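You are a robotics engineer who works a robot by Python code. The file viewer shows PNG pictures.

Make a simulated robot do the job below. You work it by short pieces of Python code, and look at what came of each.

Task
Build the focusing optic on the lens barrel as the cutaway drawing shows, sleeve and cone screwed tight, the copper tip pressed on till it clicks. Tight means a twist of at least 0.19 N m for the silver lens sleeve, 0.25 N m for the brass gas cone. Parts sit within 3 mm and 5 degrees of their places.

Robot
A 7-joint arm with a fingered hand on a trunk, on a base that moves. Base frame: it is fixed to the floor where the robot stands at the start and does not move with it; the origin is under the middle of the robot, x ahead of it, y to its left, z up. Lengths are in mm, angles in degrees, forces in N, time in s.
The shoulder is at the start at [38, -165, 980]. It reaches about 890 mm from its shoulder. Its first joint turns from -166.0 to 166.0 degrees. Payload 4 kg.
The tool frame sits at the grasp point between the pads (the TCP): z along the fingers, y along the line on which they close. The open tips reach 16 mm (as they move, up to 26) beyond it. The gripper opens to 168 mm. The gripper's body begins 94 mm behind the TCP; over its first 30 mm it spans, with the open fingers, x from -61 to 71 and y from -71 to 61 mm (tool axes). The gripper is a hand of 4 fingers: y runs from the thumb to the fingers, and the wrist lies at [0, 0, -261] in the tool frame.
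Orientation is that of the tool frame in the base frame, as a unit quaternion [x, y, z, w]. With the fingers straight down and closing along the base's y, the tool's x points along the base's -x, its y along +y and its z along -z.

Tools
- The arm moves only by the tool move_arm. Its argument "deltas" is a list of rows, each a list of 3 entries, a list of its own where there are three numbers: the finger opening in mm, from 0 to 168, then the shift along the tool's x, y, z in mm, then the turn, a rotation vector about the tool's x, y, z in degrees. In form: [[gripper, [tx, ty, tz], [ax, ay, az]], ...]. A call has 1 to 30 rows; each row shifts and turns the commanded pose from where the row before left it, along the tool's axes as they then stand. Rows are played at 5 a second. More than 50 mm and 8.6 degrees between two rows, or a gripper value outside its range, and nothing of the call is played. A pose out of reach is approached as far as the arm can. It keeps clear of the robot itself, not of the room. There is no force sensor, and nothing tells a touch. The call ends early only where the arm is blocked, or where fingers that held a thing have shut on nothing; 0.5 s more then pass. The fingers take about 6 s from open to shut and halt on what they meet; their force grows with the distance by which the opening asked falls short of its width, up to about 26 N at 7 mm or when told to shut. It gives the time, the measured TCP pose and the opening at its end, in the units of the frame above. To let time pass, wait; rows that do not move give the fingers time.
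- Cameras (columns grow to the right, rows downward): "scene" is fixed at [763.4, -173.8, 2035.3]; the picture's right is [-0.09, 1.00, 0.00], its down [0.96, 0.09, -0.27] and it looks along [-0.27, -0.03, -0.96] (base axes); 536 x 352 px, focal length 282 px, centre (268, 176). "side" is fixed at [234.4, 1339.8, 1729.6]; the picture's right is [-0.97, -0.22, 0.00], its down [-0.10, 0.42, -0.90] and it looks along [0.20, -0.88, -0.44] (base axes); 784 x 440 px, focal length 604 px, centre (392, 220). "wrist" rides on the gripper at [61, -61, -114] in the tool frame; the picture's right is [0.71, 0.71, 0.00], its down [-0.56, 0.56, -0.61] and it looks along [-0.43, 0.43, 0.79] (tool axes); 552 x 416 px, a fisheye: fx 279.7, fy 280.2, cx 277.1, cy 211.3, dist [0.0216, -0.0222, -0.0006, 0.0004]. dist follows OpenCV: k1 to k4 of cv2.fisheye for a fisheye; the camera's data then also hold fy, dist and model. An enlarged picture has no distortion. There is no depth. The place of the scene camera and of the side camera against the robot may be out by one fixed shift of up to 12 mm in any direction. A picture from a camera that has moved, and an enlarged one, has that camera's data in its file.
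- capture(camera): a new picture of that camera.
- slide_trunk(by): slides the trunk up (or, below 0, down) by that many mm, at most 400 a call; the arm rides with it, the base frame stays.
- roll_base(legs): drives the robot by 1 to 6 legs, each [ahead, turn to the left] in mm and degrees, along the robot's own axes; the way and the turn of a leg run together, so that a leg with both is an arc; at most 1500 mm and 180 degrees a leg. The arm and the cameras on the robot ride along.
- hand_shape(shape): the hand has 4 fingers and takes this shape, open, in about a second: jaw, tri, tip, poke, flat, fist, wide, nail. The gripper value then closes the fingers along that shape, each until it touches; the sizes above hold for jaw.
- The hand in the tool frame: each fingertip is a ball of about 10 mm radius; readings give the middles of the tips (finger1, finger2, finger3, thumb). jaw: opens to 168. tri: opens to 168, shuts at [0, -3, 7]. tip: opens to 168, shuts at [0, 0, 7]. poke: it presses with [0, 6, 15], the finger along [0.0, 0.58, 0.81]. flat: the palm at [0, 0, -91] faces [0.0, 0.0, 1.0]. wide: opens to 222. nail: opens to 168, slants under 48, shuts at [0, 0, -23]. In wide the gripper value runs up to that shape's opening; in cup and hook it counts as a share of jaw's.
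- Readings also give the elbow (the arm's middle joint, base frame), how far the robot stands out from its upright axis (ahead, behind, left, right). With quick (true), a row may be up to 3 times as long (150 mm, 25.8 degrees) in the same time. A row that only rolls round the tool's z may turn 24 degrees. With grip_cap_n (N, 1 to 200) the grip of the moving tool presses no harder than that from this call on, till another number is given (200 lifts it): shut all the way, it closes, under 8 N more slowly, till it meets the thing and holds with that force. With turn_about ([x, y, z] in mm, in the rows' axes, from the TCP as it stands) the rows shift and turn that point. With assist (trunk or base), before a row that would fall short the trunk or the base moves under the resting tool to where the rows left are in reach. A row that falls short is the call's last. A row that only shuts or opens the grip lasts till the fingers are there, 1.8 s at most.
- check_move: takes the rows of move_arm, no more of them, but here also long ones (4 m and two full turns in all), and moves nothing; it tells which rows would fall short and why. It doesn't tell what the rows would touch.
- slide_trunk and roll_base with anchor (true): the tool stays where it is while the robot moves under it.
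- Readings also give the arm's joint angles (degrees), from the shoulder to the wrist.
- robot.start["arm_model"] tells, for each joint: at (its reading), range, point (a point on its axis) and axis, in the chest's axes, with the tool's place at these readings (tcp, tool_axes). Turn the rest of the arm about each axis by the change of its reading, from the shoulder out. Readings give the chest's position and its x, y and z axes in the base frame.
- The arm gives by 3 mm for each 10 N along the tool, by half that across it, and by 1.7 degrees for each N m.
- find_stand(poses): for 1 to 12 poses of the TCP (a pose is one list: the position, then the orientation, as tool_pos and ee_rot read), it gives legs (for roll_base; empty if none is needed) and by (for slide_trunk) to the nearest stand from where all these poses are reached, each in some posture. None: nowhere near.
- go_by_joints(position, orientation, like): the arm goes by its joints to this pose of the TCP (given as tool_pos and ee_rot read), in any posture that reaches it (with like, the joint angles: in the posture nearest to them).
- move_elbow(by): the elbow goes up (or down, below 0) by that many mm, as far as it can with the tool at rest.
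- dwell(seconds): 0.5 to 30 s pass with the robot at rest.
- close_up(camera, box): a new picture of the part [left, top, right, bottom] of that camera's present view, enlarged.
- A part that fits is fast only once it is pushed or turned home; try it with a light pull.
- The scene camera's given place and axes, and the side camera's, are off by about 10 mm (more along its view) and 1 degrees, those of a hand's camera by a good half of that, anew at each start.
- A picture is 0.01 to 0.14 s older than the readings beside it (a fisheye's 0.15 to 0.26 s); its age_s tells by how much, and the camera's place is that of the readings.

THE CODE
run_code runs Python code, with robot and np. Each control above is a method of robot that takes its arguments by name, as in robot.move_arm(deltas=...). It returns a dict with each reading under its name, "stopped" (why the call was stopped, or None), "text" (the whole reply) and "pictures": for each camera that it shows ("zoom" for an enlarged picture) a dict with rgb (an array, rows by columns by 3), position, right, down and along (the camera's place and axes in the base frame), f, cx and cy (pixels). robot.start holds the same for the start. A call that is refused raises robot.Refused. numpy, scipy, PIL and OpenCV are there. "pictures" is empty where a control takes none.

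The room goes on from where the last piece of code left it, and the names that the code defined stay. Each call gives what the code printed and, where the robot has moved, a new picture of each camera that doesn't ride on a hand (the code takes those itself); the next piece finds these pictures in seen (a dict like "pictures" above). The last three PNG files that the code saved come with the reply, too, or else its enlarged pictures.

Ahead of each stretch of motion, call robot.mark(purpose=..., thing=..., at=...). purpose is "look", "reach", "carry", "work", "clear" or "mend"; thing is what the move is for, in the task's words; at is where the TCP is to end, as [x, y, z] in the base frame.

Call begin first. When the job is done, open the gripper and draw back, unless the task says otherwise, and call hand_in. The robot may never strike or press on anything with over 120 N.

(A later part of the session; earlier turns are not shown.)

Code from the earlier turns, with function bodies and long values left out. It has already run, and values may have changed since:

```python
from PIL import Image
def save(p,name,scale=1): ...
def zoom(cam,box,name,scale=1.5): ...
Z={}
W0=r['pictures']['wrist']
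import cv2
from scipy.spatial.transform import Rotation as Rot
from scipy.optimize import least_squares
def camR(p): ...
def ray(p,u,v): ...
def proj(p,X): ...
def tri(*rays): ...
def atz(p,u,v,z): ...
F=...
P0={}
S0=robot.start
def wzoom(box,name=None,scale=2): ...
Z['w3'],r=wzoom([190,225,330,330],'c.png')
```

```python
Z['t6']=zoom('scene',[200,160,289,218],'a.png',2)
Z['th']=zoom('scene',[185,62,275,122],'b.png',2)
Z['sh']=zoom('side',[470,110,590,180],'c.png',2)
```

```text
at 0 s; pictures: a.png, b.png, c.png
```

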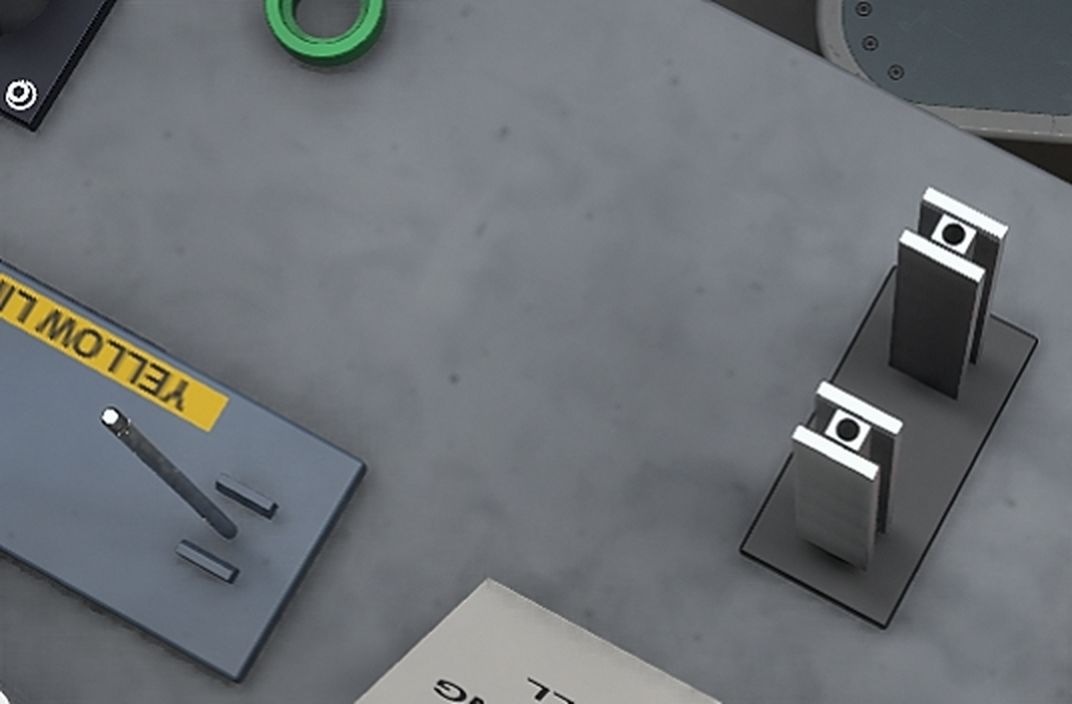

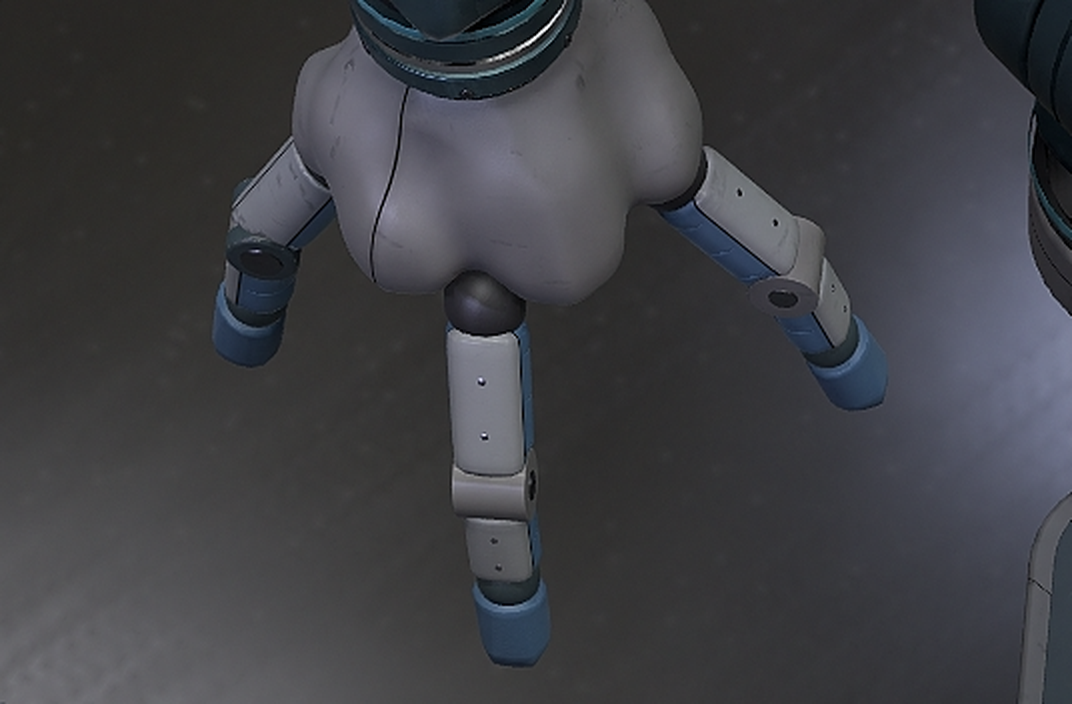

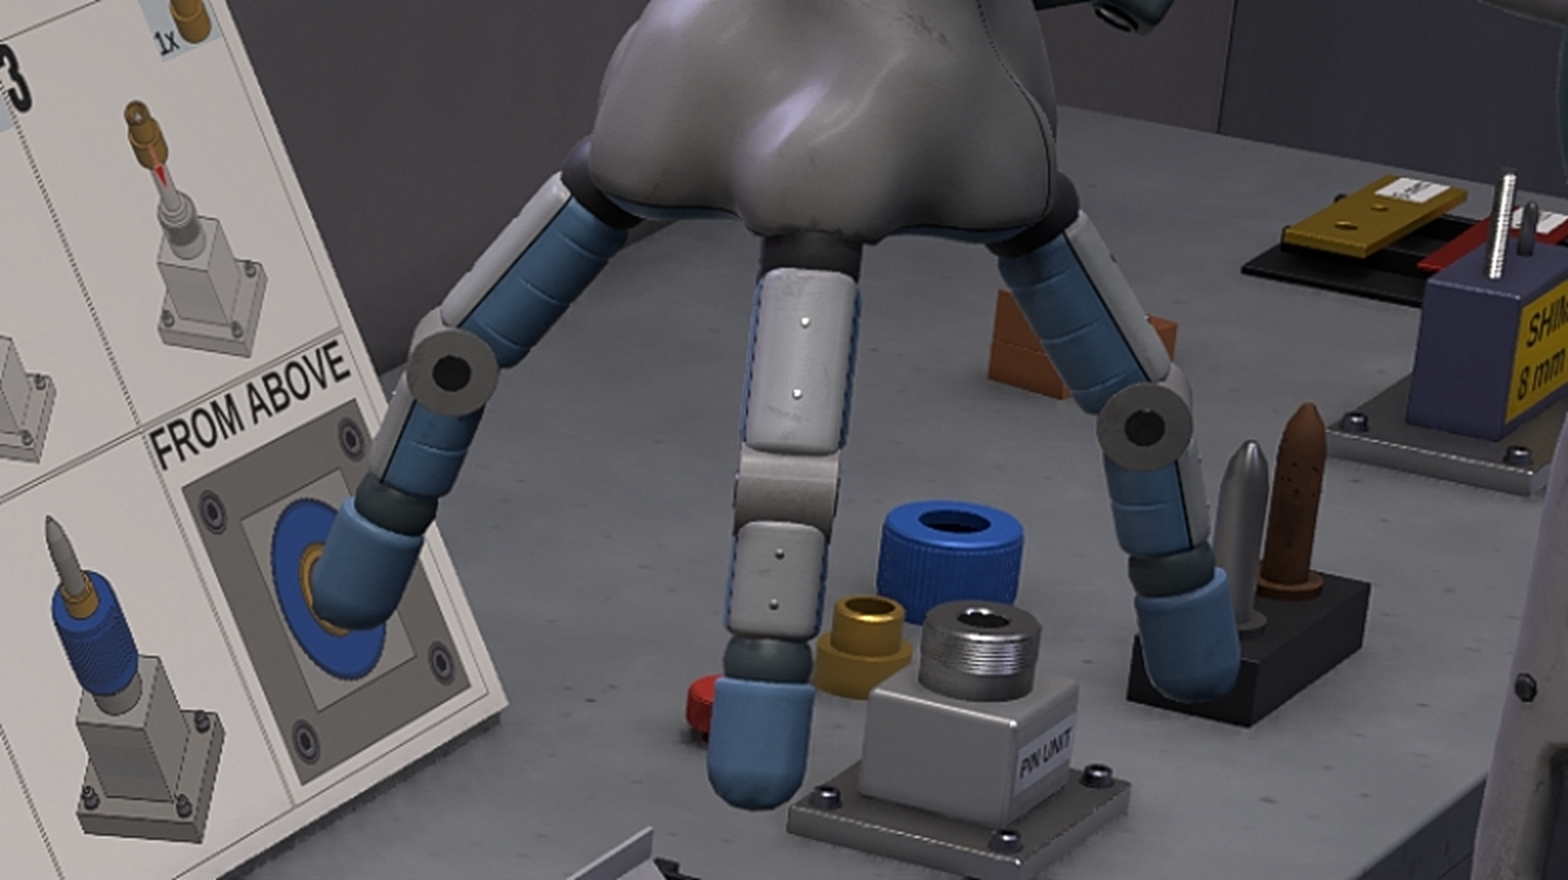

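```python
Z['t7']=zoom('scene',[200,195,440,352],'a.png',2)
Z['s7']=zoom('side',[160,140,480,340],'b.png',2)
Z['t8']=zoom('scene',[70,100,250,250],'c.png',2)
```

```text
at 0 s; pictures: a.png, b.png, c.png
```

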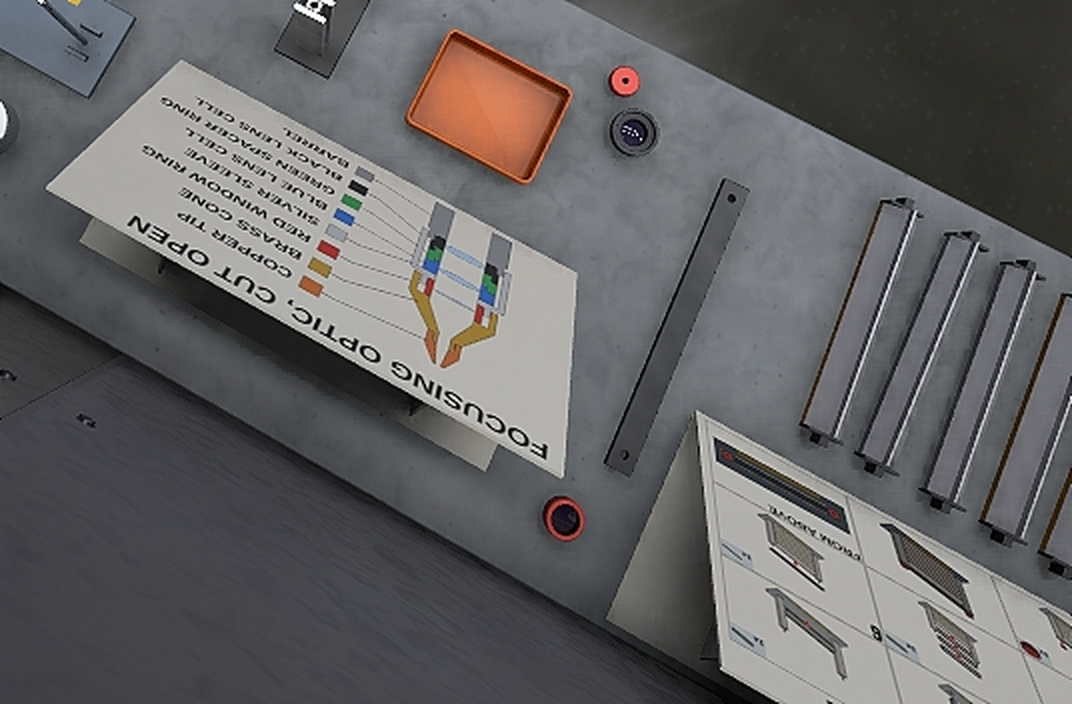

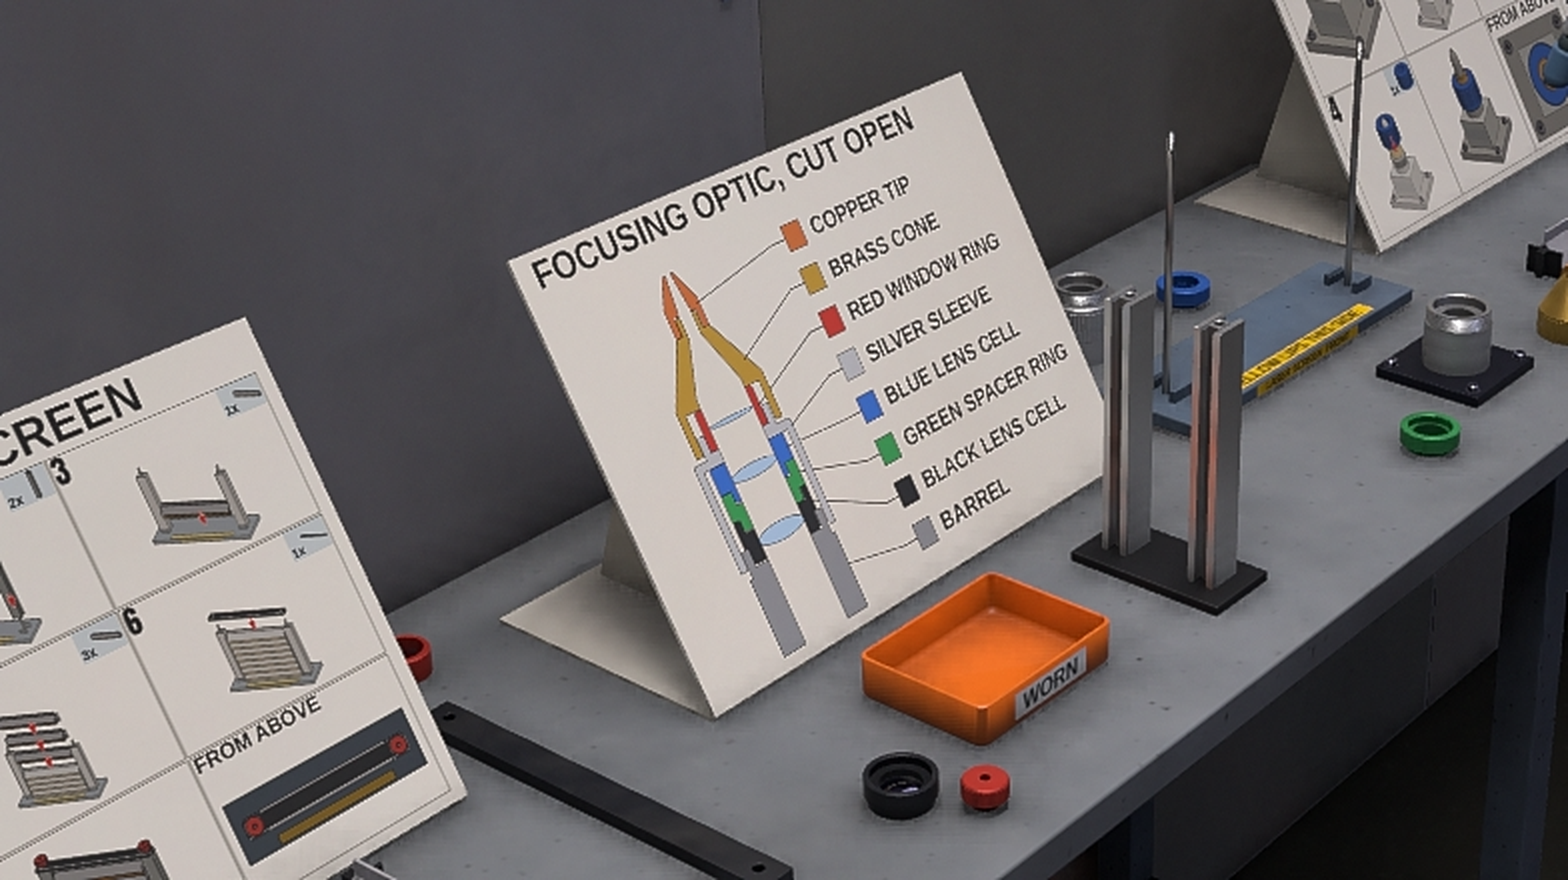

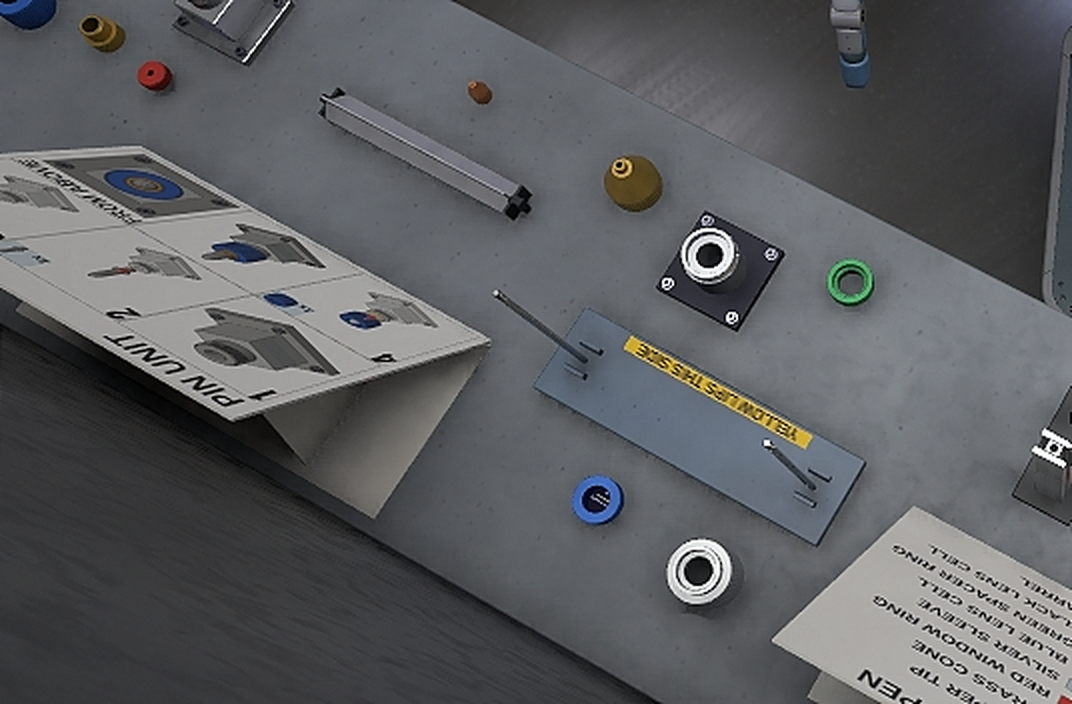

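```python
def camof(k): return {'s':'side','t':'scene','w':'wrist'}[k[0]]
OBS=[]  # name, pic key, u, v (2x px), sigma
for k,(a,u,v,b,u2,v2) in F.items():
    if k=='platecorner': continue
    s=6 if k=='red' else 2
    OBS+= [(k,a,u,v,s),(k,b,u2,v2,2)]
OBS+=[('cone','w1',247,323,2),('b1','w2',391,103,2),('green','w2',645,429,2),('knob','w3',878,793,2),('black','w3',800,852,2),
('post1','w3',386,886,2),('post1','t6',954,234,2),('post1','s4',897,610,2),
('post2','w3',109,946,2),('post2','t6',847,430,2),('post2','s4',641,529,2),
('rod1','t6',110,416,2),('rod1','s4',761,62,3),('rod2','t8',496,293,2),('rod2','s7',1360,39,2),
('rod1b','t6',229,531,3),('rod1b','s4',744,808,3),('rod2b','t8',585,360,3),('rod2b','s4',1263,501,3),
('yl1','t6',229,399,2),('yl1','w2',286,761,2),('yl2','t6',212,432,2),('yl2','w2',246,776,2),
('spot','t6',454,378,2),('spot','w2',586,861,2),('spot2','t6',504,131,2),('spot2','w2',799,681,3),
('fo_tl','t7',563,475,3),('fo_tl','s7',512,261,3),('fo_tr','t7',48,187,3),('fo_tr','s7',961,72,3),('fo_bl','t7',577,272,3),('fo_bl','s7',717,715,3),
('lv_tr','t7',723,668,3),('lv_tr','s7',246,318,3),('lv_br','t7',697,412,3),('lv_br','s7',466,797,3),
('barhole2','t7',731,198,2),('barhole2','s7',758,867,2),
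('pinhole','t5',615,465,2),('pinhole','sh',982,619,2),('pinblue','t5',338,481,2),('pinblue','sh',954,521,2),('pinbrass','t5',458,529,2),('pinbrass','sh',869,607,2),
('f3','sh',357,585,8),('f2','sh',756,763,8),('f1','sh',1193,657,8),('f3','th',515,636,6),('f2','th',853,377,6),('f4','th',246,333,6)]
R0=Rot.from_quat(S0['ee_rot']).as_matrix()
KNOWN={f'f{i+1}':(np.array(S0['tool_pos'])+R0@np.array(S0['fingertips'][i]),1.0) for i in range(4)}
SAMEZ=[('b1','b2'),('b1','b3'),('post1','post2'),('rod1','rod2'),('rod1b','rod2b'),('barhole','barhole2'),('spot','spot2'),('fo_tl','fo_tr'),('fo_bl','lv_br')]
SAMEXY=[('rod1','rod1b'),('rod2','rod2b')]
CAL={c:np.zeros(6) for c in ['scene','side','wrist']}
def fix(p,cam,cal=None):
    c=(cal or CAL)[cam]; R=camR(p); 
    U,_,Vt=np.linalg.svd(R); R=U@Vt
    R2=R@Rot.from_rotvec(np.radians(c[3:])).as_matrix()
    q=dict(p); q['position']=np.array(p['position'])+R@c[:3]; q['right'],q['down'],q['along']=R2.T
    return q
def BA():
    names=sorted({o[0] for o in OBS}); idx={n:i for i,n in enumerate(names)}
    X0=[]
    for n in names:
        rs=[ray(fix(Z[o[1]],camof(o[1])),o[2]/2,o[3]/2) for o in OBS if o[0]==n]
        X0.append(KNOWN[n][0] if n in KNOWN else tri(*rs)[0])
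    cams=['scene','side','wrist']
    def res(x,detail=False):
        cal={c:x[6*i:6*i+6] for i,c in enumerate(cams)}; X=x[18:].reshape(-1,3)
        fp={k:fix(Z[k],camof(k),cal) for k in {o[1] for o in OBS}}
        r=[]
        for n,k,u,v,s in OBS:
            e=proj(fp[k],X[idx[n]])[0]*2-[u,v]; r+=list(e/s)
            if detail and np.abs(e/s).max()>1.5: print('  ',n,k,e)
        for n,(Y,s) in KNOWN.items():
            if n in idx: r+=list((X[idx[n]]-Y)/s)
        for a,b in SAMEZ: r.append((X[idx[a],2]-X[idx[b],2])/0.3)
        for a,b in SAMEXY: r+=list((X[idx[a],:2]-X[idx[b],:2])/0.3)
        for c,st,sr in zip(cams,[10,10,3.5],[0.7,0.7,0.4]): r+=list(cal[c][:3]/st)+list(cal[c][3:]/sr)
        return np.array(r)
    s=least_squares(res,np.r_[np.concatenate([CAL[c] for c in cams]),np.ravel(X0)],loss='soft_l1')
    res(s.x,True)
    for i,c in enumerate(cams): CAL[c]=s.x[6*i:6*i+6]
    cov=np.linalg.inv(s.jac.T@s.jac); sd=np.sqrt(np.diag(cov))
    print(s.cost,CAL,sd[:18])
    return {n:s.x[18:].reshape(-1,3)[i] for n,i in idx.items()},{n:sd[18:].reshape(-1,3)[i] for n,i in idx.items()}
P,SD=BA()
for n in P: print(n,P[n],SD[n])
```

```text
red s3 [-22.48  -0.92]
12.771128965496125 {'scene': array([-3.5 ,  2.91,  0.61, -0.92,  0.16,  0.79]), 'side': array([-0.08,  3.79,  4.31,  0.02, -0.13, -0.59]), 'wrist': array([ 4.5 ,  2.  ,  3.68, -0.13,  0.26, -0.09])} [3.97 3.47 5.05 0.17 0.19 0.24 6.99 5.38 8.58 0.18 0.22 0.19 1.84 2.15 1.42 0.2  0.24 0.22]
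b1 [ 366.73 -472.13  832.06] [1.58 1.9  2.35]
b2 [ 432.97 -500.49  832.07] [1.77 2.13 2.37]
b3 [ 338.13 -538.29  832.05] [1.67 2.16 2.37]
barhole [917.1  119.99 828.26] [3.99 3.92 3.08]
barhole2 [686.54 215.19 828.27] [3.51 3.78 3.08]
barrel [ 385.58 -519.21  874.12] [1.66 2.07 2.3 ]
black [632.67 123.65 837.46] [2.97 3.16 2.66]
blue [ 615.85 -598.23  834.45] [2.49 2.77 2.9 ]
cone [ 304.92 -615.5   873.33] [1.76 2.37 2.38]
f1 [ 131.53 -354.37 1126.08] [1.02 0.99 0.93]
f2 [ 224.96 -261.39 1125.28] [0.9  0.92 0.94]
f3 [ 318.14 -354.48 1125.64] [1.   0.92 0.93]
f4 [ 225.24 -448.04 1126.15] [0.94 0.97 0.97]
fo_bl [764.34  73.76 823.51] [3.7  4.11 3.52]
fo_tl [ 901.17   13.91 1083.63] [3.92 3.93 2.7 ]
fo_tr [ 734.79 -369.86 1083.63] [3.04 3.27 2.7 ]
green [ 389.7  -392.81  834.44] [1.55 1.81 2.29]
knob [585.06 113.86 836.59] [2.81 3.03 2.6 ]
lv_br [875.67 185.88 823.49] [4.34 4.52 3.52]
lv_tr [1012.64  124.43 1083.92] [4.57 4.49 3.33]
pinblue [  160.02 -1262.42   847.21] [4.08 6.38 4.08]
pinbrass [  186.85 -1176.44   843.34] [3.74 5.79 3.86]
pinhole [  153.73 -1051.73   886.12] [3.27 4.88 3.3 ]
post1 [ 505.26 -157.12 1010.96] [1.84 1.95 1.78]
post2 [ 569.36 -184.98 1010.96] [2.02 2.07 1.8 ]
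red [972.99  67.5  836.32] [4.13 3.97 3.28]
rod1 [ 588.48 -403.62 1040.26] [2.07 2.06 2.06]
rod1b [ 588.54 -403.62  831.19] [2.09 2.07 2.65]
rod2 [ 486.28 -631.69 1040.29] [2.2  2.74 2.08]
rod2b [ 486.26 -631.68  831.16] [2.2  2.75 2.66]
sleeve [ 675.27 -487.35  874.87] [2.53 2.56 2.67]
spot [ 524.32 -331.04  818.16] [2.   2.04 2.48]
spot2 [ 429.99 -322.82  818.18] [1.72 1.87 2.48]
tip [ 219.85 -785.17  843.  ] [2.32 3.5  2.85]
yl1 [ 541.27 -409.3   831.74] [2.06 2.11 2.53]
yl2 [ 553.77 -414.5   831.54] [2.11 2.16 2.55]
at 0 s; pictures: none, as the robot has not moved
```

```python
a=P['fo_tr']-P['fo_tl']; a/=np.linalg.norm(a); b=P['fo_bl']-P['fo_tl']; b-=a*(a@b); print(np.linalg.norm(b)); b/=np.linalg.norm(b)
print(a,b)
def rect(p,o,a,b,w,h,s):
    uu,vv=np.meshgrid((np.arange(int(w*s))+.5)/s,(np.arange(int(h*s))+.5)/s)
    X=o+uu.reshape(-1,1)*a+vv.reshape(-1,1)*b
    q=proj(p,X).astype(np.float32)-0.5
    return cv2.remap(p['rgb'],q[:,0].reshape(uu.shape),q[:,1].reshape(uu.shape),cv2.INTER_CUBIC)
Z['sd1']=robot.close_up(camera='side',box=[265,195,365,251])['pictures']['zoom']
Z['sd2']=robot.close_up(camera='side',box=[275,236,375,292])['pictures']['zoom']
i1=rect(fix(Z['sd1'],'side'),P['fo_tl']+a*40+b*40,a,b,120,140,8)
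i2=rect(fix(Z['sd2'],'side'),P['fo_tl']+a*40+b*160,a,b,120,140,8)
Image.fromarray(i1).save('a.png');Image.fromarray(i2).save('b.png')
sc=fix(S0['pictures']['scene'],'scene'); sdc=fix(S0['pictures']['side'],'side')
e1=atz(fix(Z['t1'],'scene'),407/2,0,818); e2=atz(fix(Z['t2'],'scene'),1072/2,318/2,818); print(e1,e2)
T=(e2-e1)/np.linalg.norm(e2-e1); N=np.array([T[1],-T[0],0]); print(T,N,e1@N, np.degrees(np.arctan2(N[1],N[0])))
w=atz(fix(Z['t3'],'scene'),0,415/2,818); print('back',w@N)
for n in P: print(n, round(P[n]@T),round(P[n]@N),round(P[n][2]))
Z['sl']=zoom('side',[380,200,784,440],'c.png',2)
```

```text
299.9447224893587
[-0.4  -0.92 -0.  ] [-0.46  0.2  -0.87]
[ 240.79 -554.79  818.  ] [588.59 243.92 818.  ]
[0.4  0.92 0.  ] [ 0.92 -0.4   0.  ] 442.26512563599584 -23.530760139838296
back 929.8221321210967
b1 -286 525 832
b2 -286 597 832
b3 -359 525 832
barhole 476 793 828
barhole2 471 544 828
barrel -322 561 874
black 366 531 837
blue -303 803 834
cone -443 525 873
f1 -272 262 1126
f2 -150 311 1125
f3 -198 433 1126
f4 -321 385 1126
fo_bl 373 671 824
fo_tl 373 821 1084
fo_tr -46 821 1084
green -205 514 834
knob 338 491 837
lv_br 520 729 823
lv_tr 518 879 1084
pinblue -1094 651 847
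pinbrass -1004 641 843
pinhole -903 561 886
post1 58 526 1011
post2 58 596 1011
red 450 865 836
rod1 -135 701 1040
rod1b -135 701 831
rod2 -385 698 1040
rod2b -385 698 831
sleeve -177 814 875
spot -94 613 818
spot2 -124 523 818
tip -632 515 843
yl1 -159 660 832
yl2 -159 673 832
at 0 s; pictures: a.png, b.png, c.png
```

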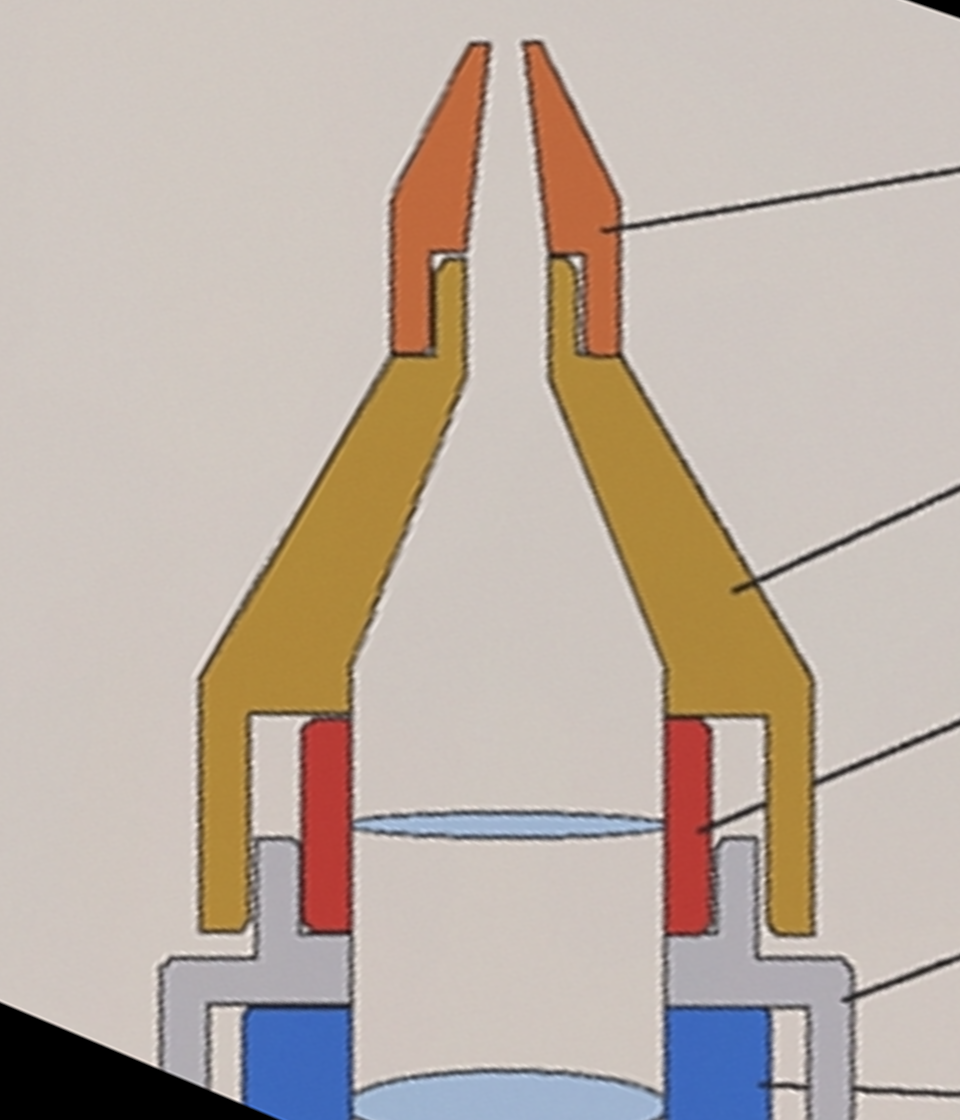

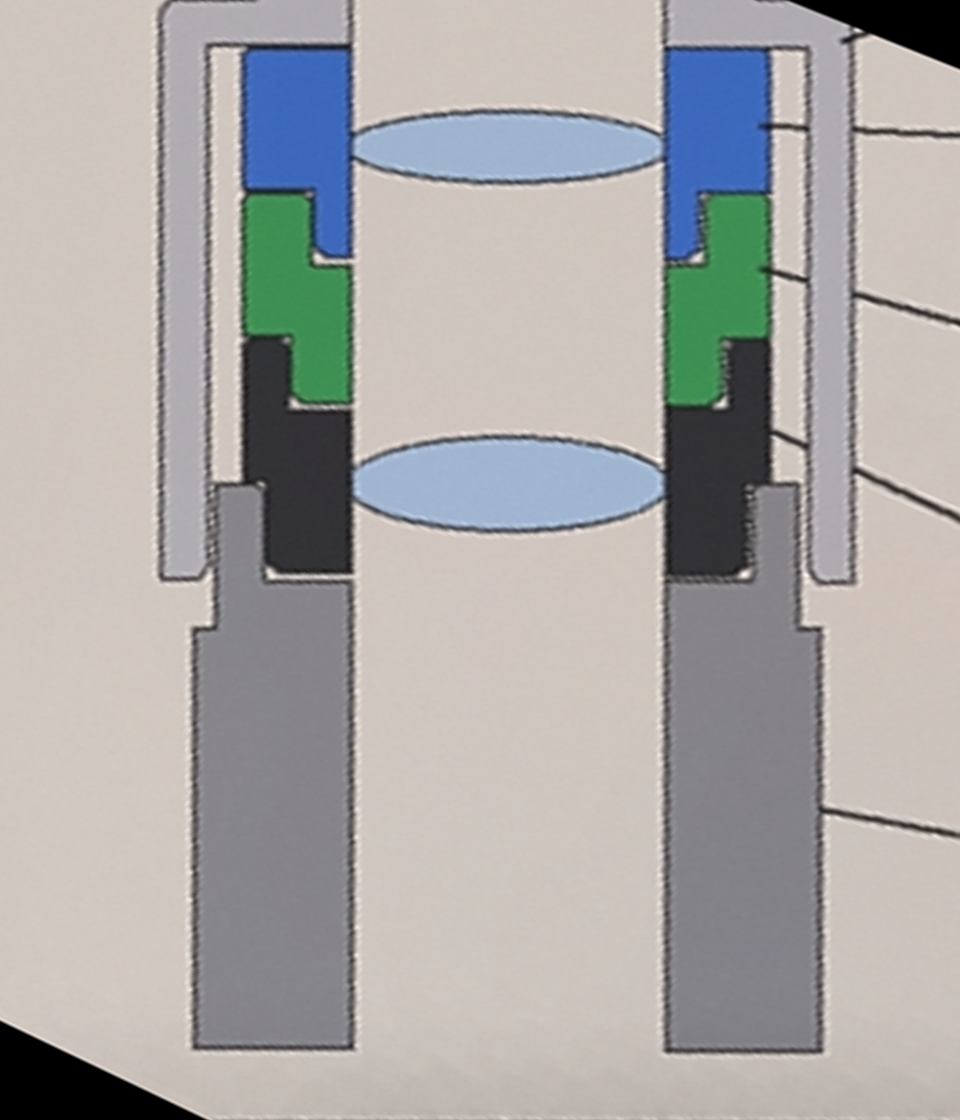

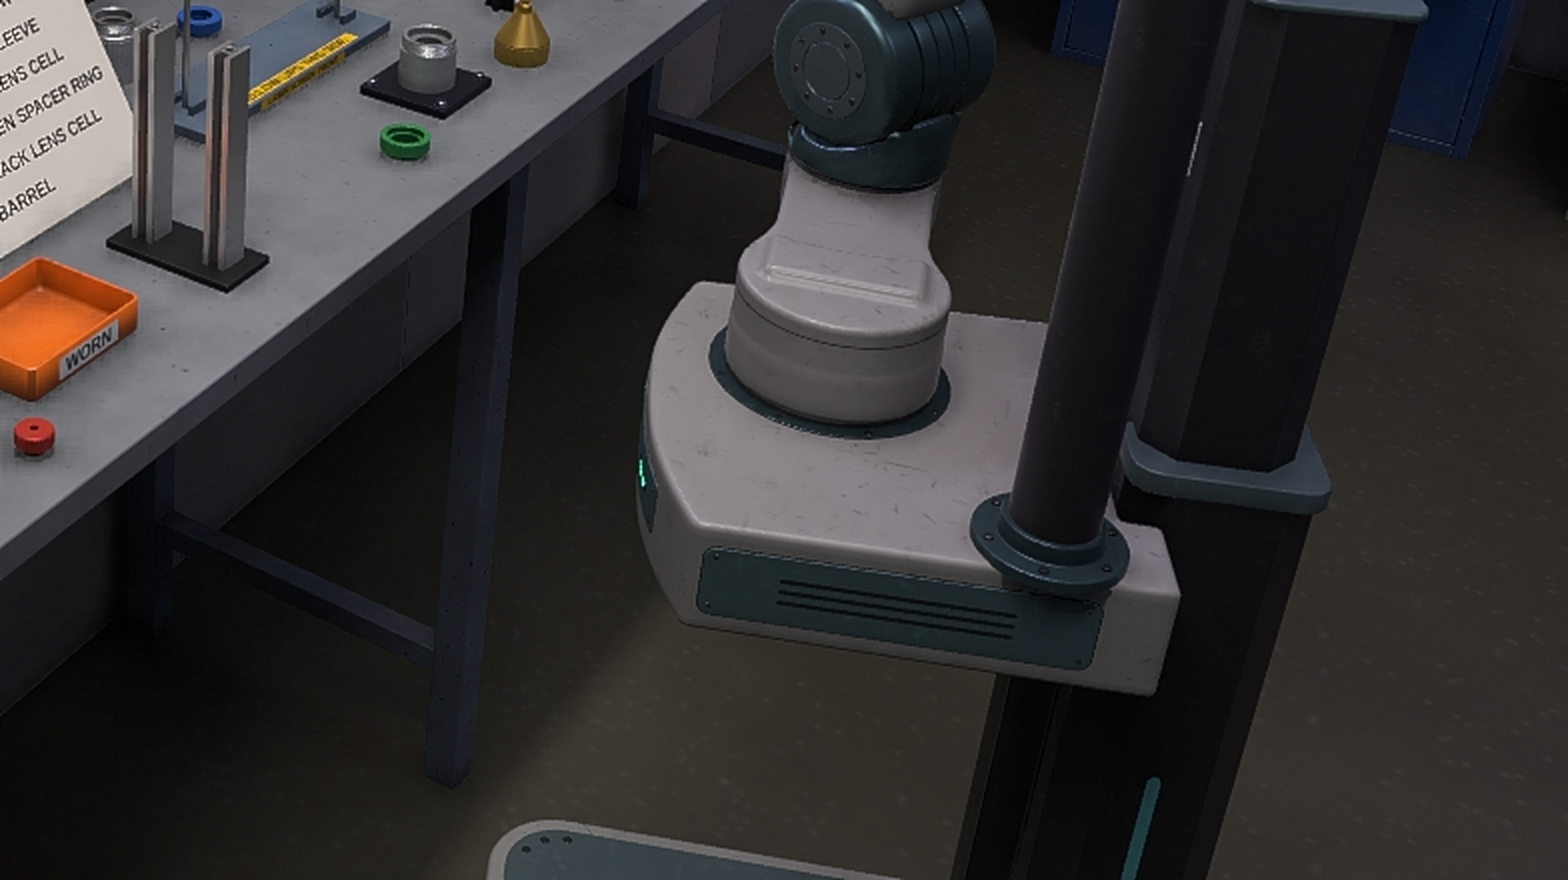

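```python
def TN(X): return np.array([X@T,X@N,X[2]]).round(1)
def XY(t,n,z=0): return T*t+N*n+np.array([0,0,z])
sl=fix(Z['sl'],'side')
for uv in [(425,775),(455,790),(470,765),(160,640),(640,208),(0,715),(615,190),(300,450)]: print(uv,TN(atz(sl,uv[0]/2,uv[1]/2,0)))
w3=fix(Z['w3'],'wrist')
for uv in [(990,262),(1032,252)]: print('leg2',TN(atz(w3,uv[0]/2,uv[1]/2,0)))
Z['tr']=zoom('scene',[230,40,440,190],'a.png',2)
Z['ta']=zoom('scene',[180,0,330,100],'b.png',2)
Z['sa']=zoom('side',[480,40,690,160],'c.png',2)
```

```text
(425, 775) [-341.5  510.1    0. ]
(455, 790) [-341.6  473.2    0. ]
(470, 765) [-384.4  478.7    0. ]
(160, 640) [-344.6  867.2    0. ]
(640, 208) [-1644.1   869.3     0. ]
(0, 715) [-134.4  935.     0. ]
(615, 190) [-1674.4   927.3     0. ]
(300, 450) [-762.2  942.8    0. ]
leg2 [924.1 515.3   0. ]
leg2 [925.7 478.6   0. ]
at 0 s; pictures: a.png, b.png, c.png
```

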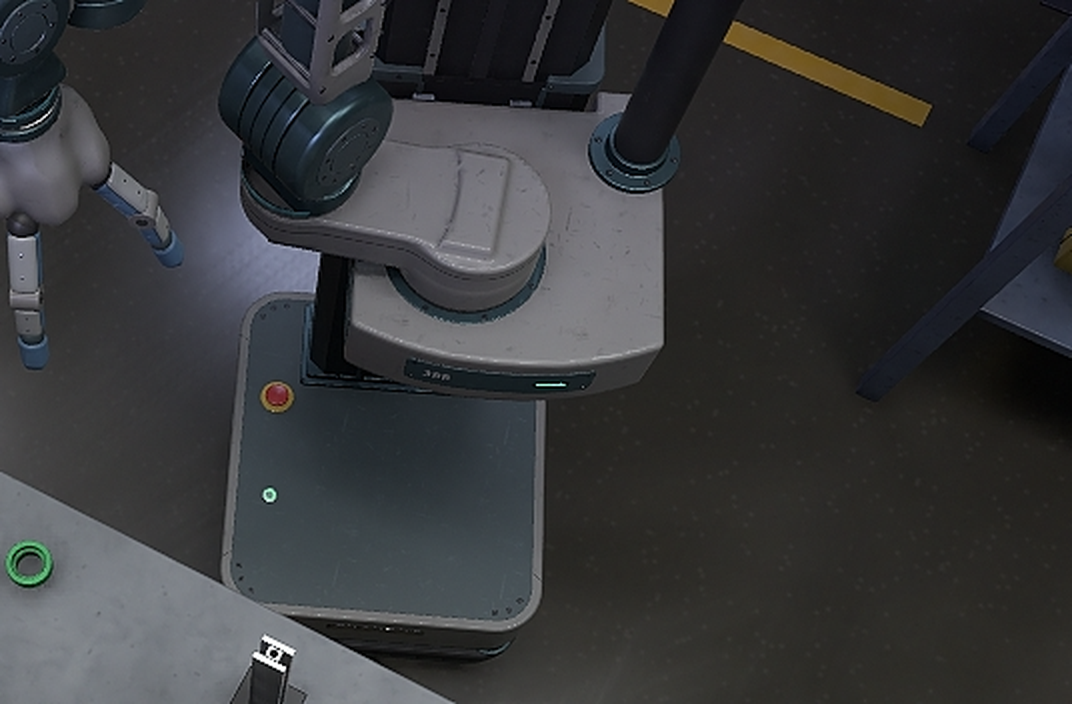

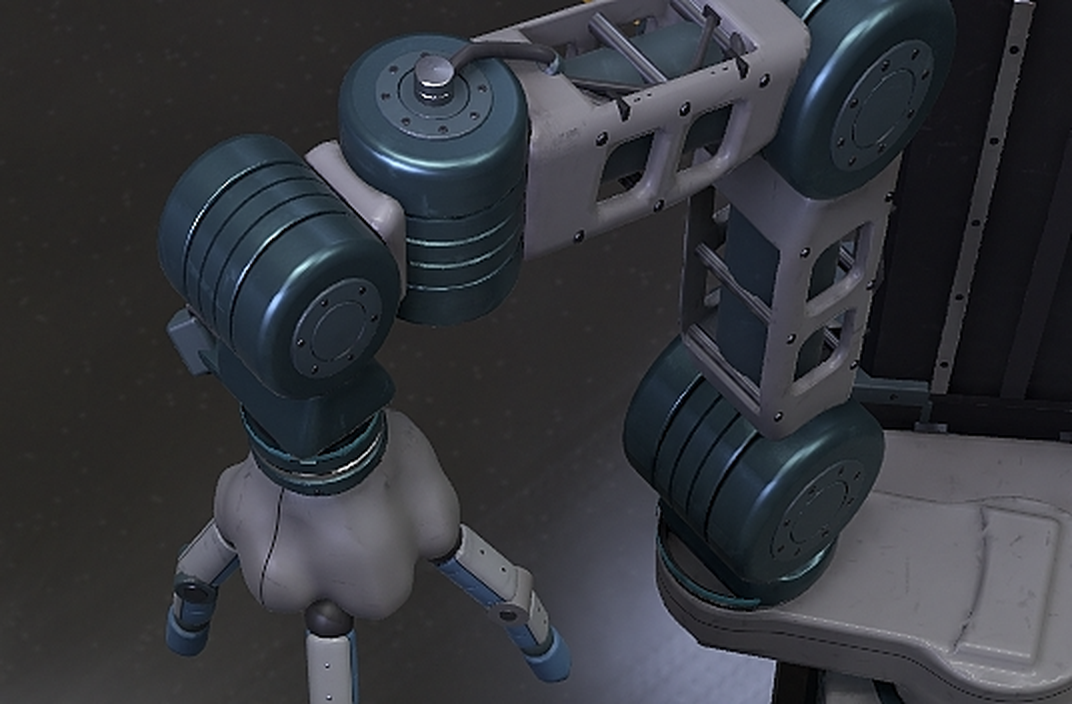

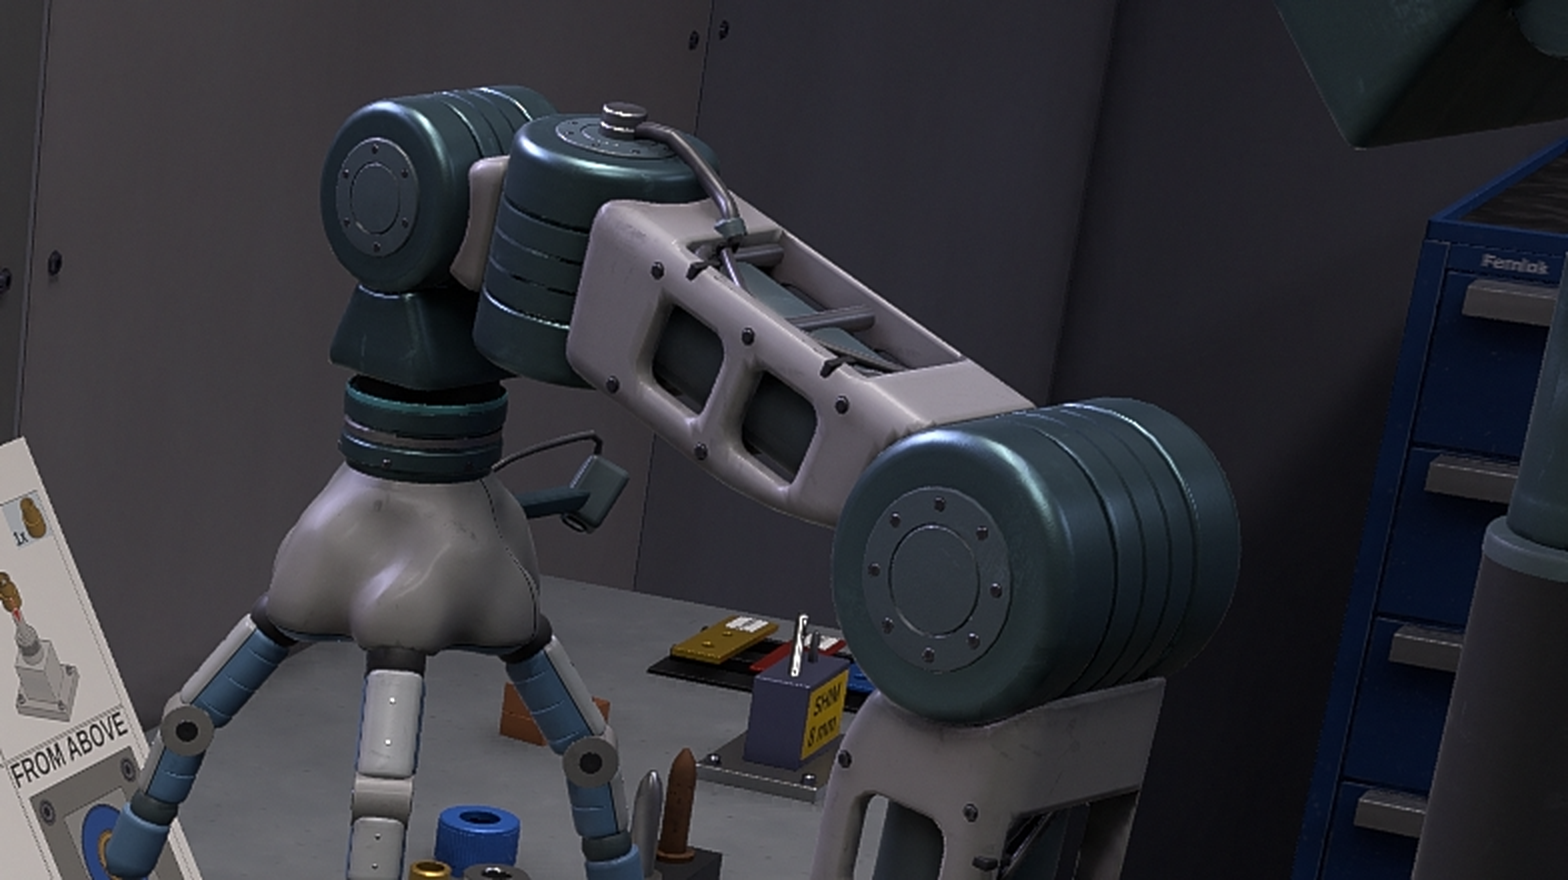

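```python
tr=fix(Z['tr'],'scene')
for a,b in [((693,523),(662,342)),((685,622),(640,381)),((697,284),(352,320))]:
    print('chest',tri(ray(sl,a[0]/2,a[1]/2),ray(tr,b[0]/2,b[1]/2)))
zc=tri(ray(sl,693/2,523/2),ray(tr,662/2,342/2))[0][2]
print(atz(tr,500/2,364/2,zc))
for z in [250,300,330]:
    print(z,[atz(tr,u/2,v/2,z).round() for u,v in [(222,570),(544,580),(380,625)]])
AM=S0['arm_model']
JP=np.array(AM['point']);JA=np.array(AM['axis']);JA/=np.linalg.norm(JA,axis=1)[:,None];Q0=np.array(AM['at']);RNG=np.array(AM['range'])
def fk(q):
    R=np.eye(3);t=np.zeros(3);pts=[];axs=[]
    for i in range(7):
        pts.append(R@JP[i]+t);axs.append(R@JA[i])
        Ri=Rot.from_rotvec(JA[i]*np.radians(q[i]-Q0[i])).as_matrix()
        t=R@(JP[i]-Ri@JP[i])+t;R=R@Ri
    return R@np.array(AM['tcp'])+t,R@np.array(AM['tool_axes']).T,np.array(pts),np.array(axs)
def Rdown(yaw): return (Rot.from_euler('z',yaw,degrees=True)*Rot.from_quat([0,1,0,0]))
def pose(X,yaw): return list(map(float,X))+list(map(float,Rdown(yaw).as_quat()))
def up(n,z): return np.r_[P[n][:2],z]
for names in [['black','green','blue','sleeve','barrel','red','cone','tip'],['black','green','blue','sleeve','barrel'],['red'],['barrel','cone','tip']]:
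    try: print(names,robot.find_stand(poses=[pose(up(n,840),0) for n in names])['text'])
    except Exception as e: print(e)
```

```text
chest (array([145.06, 189.91, 893.13]), [2.0, 2.0])
chest (array([144.44, 191.8 , 817.19]), [1.5, 1.5])
chest (array([ 143.99, -103.3 ,  890.39]), [2.1, 2.1])
[177.8   37.58 893.13]
250 [array([ 196., -224.,  250.]), array([174., 229., 250.]), array([258.,   2., 250.])]
300 [array([ 212., -223.,  300.]), array([191., 218., 300.]), array([273.,  -3., 300.])]
330 [array([ 221., -222.,  330.]), array([201., 211., 330.]), array([281.,  -6., 330.])]
['black', 'green', 'blue', 'sleeve', 'barrel', 'red', 'cone', 'tip'] legs: None
by: None
['black', 'green', 'blue', 'sleeve', 'barrel'] legs: [[0.0, -9.5], [456.2, 0.0], [0.0, 9.5]]
by: -200.0
['red'] legs: [[0.0, 38.7], [480.2, 0.0], [0.0, -8.7]]
by: 0.0
['barrel', 'cone', 'tip'] legs: [[0.0, -63.4], [167.7, 0.0], [0.0, 63.4]]
by: 0.0
at 0 s; pictures: scene, side
```

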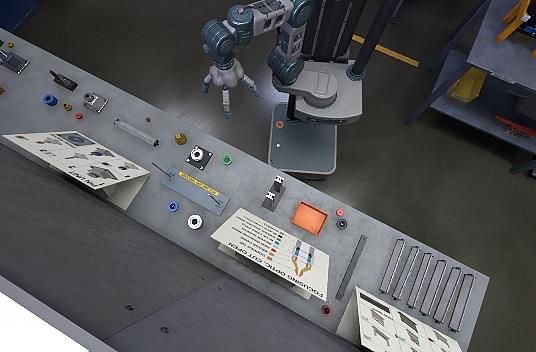

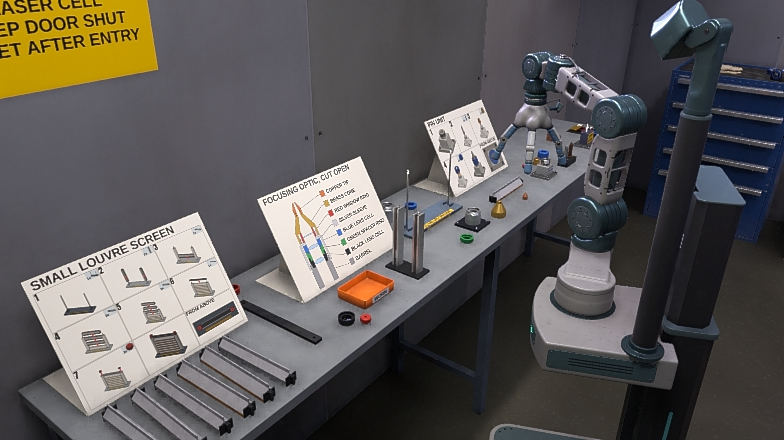

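```python
def show(r):
    print('stopped',r['stopped'],'t',r['clock'],'pos',r['tool_pos'],'rot',r['ee_rot'],'w',r['gripper_width'])
    print(' q',r['joint angles'],'tips',np.array(r['fingertips']).tolist(),'base',r['robot x, y, heading'],'chest',r['chest position'])
robot.mark(purpose='reach',thing='black lens cell',at=[201,-478,1133])
r=robot.roll_base(legs=[[200,-32]]); print(r['text']); LAST=r
r=robot.capture(camera='wrist'); W1=r['pictures']['wrist']; save(W1,'a.png',2)
```

```text
clock: 2.0
tool_pos: [198.2, -473.1, 1133.7]
ee_rot: [0.27, 0.963, 0.001, 0.0]
gripper_width: 168.0
shape: jaw
fingertips: [[92.8, 0.1, 6.7], [-0.4, 93.1, 7.7], [-93.0, 0.1, 7.1], [-0.5, -93.3, 6.7]]
joint angles: [97.6, -52.0, -10.9, 94.0, -0.1, 96.9, -135.5]
elbow: [136.8, -200.4, 1324.5]
trunk travel left (down, up): [-544.0, 46.0]
robot x, y, heading: [190.3, -53.5, -31.6]
stands out: [329.0, 258.0, 267.0, 460.0]
chest position: [191.6, -52.2, 1059.7]
chest axes: [[0.8535, -0.5212, 0.0006], [0.5212, 0.8535, 0.0001], [-0.0006, 0.0002, 1.0]]
at 2 s; pictures: scene, side, a.png
```

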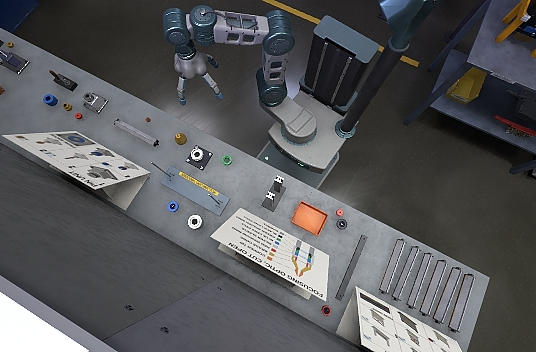

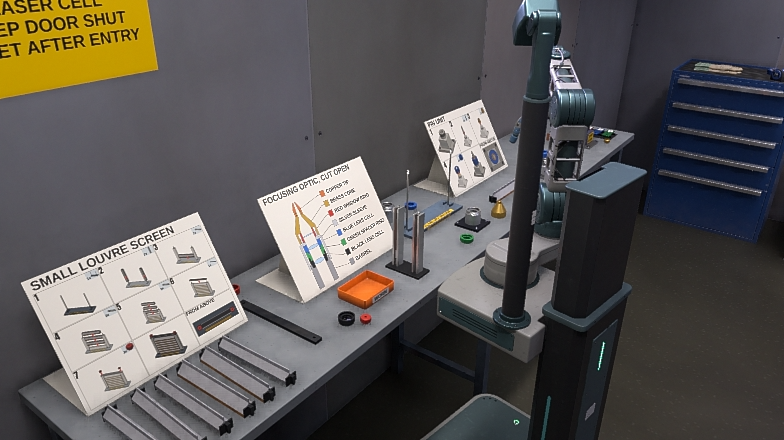

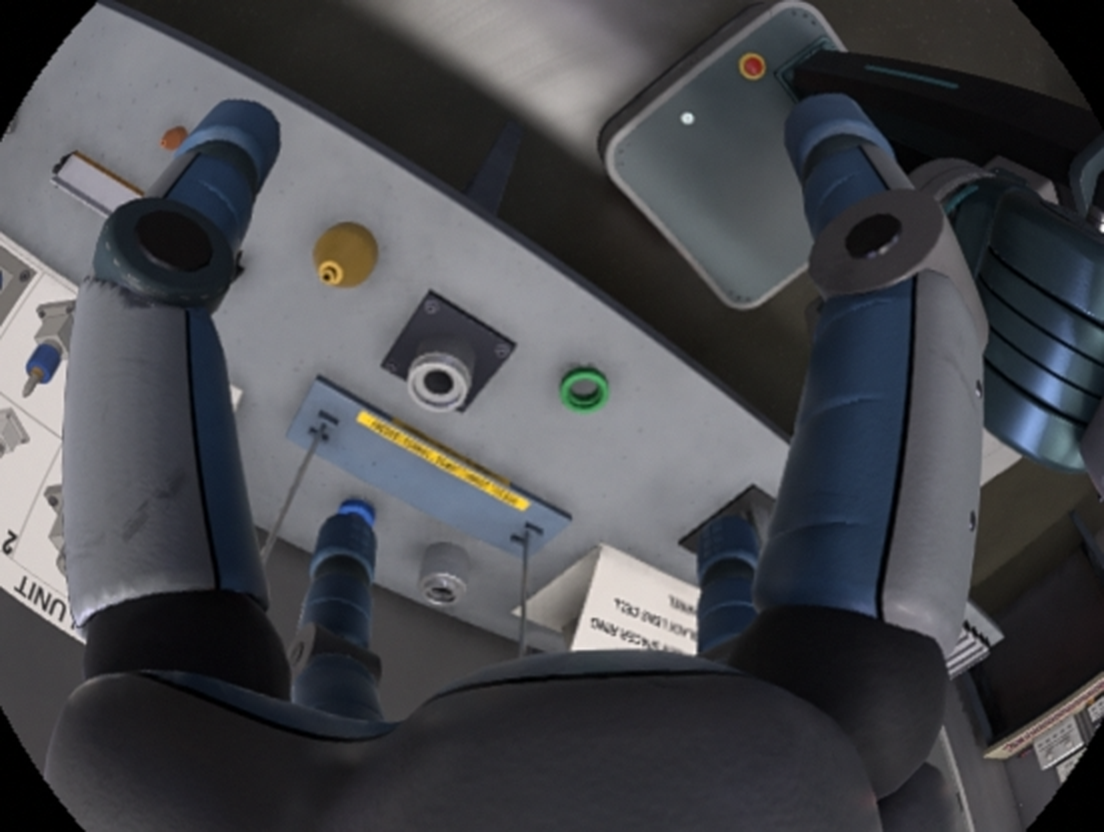

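```python
Z['w4'],r=wzoom([145,100,315,230],'a.png')
Z['w5'],r=wzoom([170,190,320,310],'b.png')
for k in ['w4','w5']:
    p=fix(Z[k],'wrist'); print(Z[k]['position'],Z[k]['along'].tolist())
    for n in ['barrel','b1','b3','green','cone','yl1','yl2','sleeve','spot','spot2']: print(k,n,proj(p,P[n])[0]*2)
```

```text
[ 115.2 -493.3 1246.7] [0.5979, 0.1436, -0.7886]
w4 barrel [529.19 752.64]
w4 b1 [719.97 651.89]
w4 b3 [504.24 516.49]
w4 green [958.53 770.95]
w4 cone [162.55 399.69]
w4 yl1 [ 802.67 1089.06]
w4 yl2 [ 781.74 1109.34]
w4 sleeve [ 528.31 1372.66]
w4 spot [1018.67 1066.21]
w4 spot2 [1123.36  878.47]
[ 115.2 -493.3 1246.7] [0.5979, 0.1436, -0.7886]
w5 barrel [394.84 133.82]
w5 b1 [619.36  15.26]
w5 b3 [ 365.49 -144.09]
w5 green [900.1  155.36]
w5 cone [ -36.61 -281.53]
w5 yl1 [716.68 529.72]
w5 yl2 [692.05 553.59]
w5 sleeve [393.82 863.47]
w5 spot [970.88 502.83]
w5 spot2 [1094.08  281.9 ]
at 2 s; pictures: a.png, b.png
```

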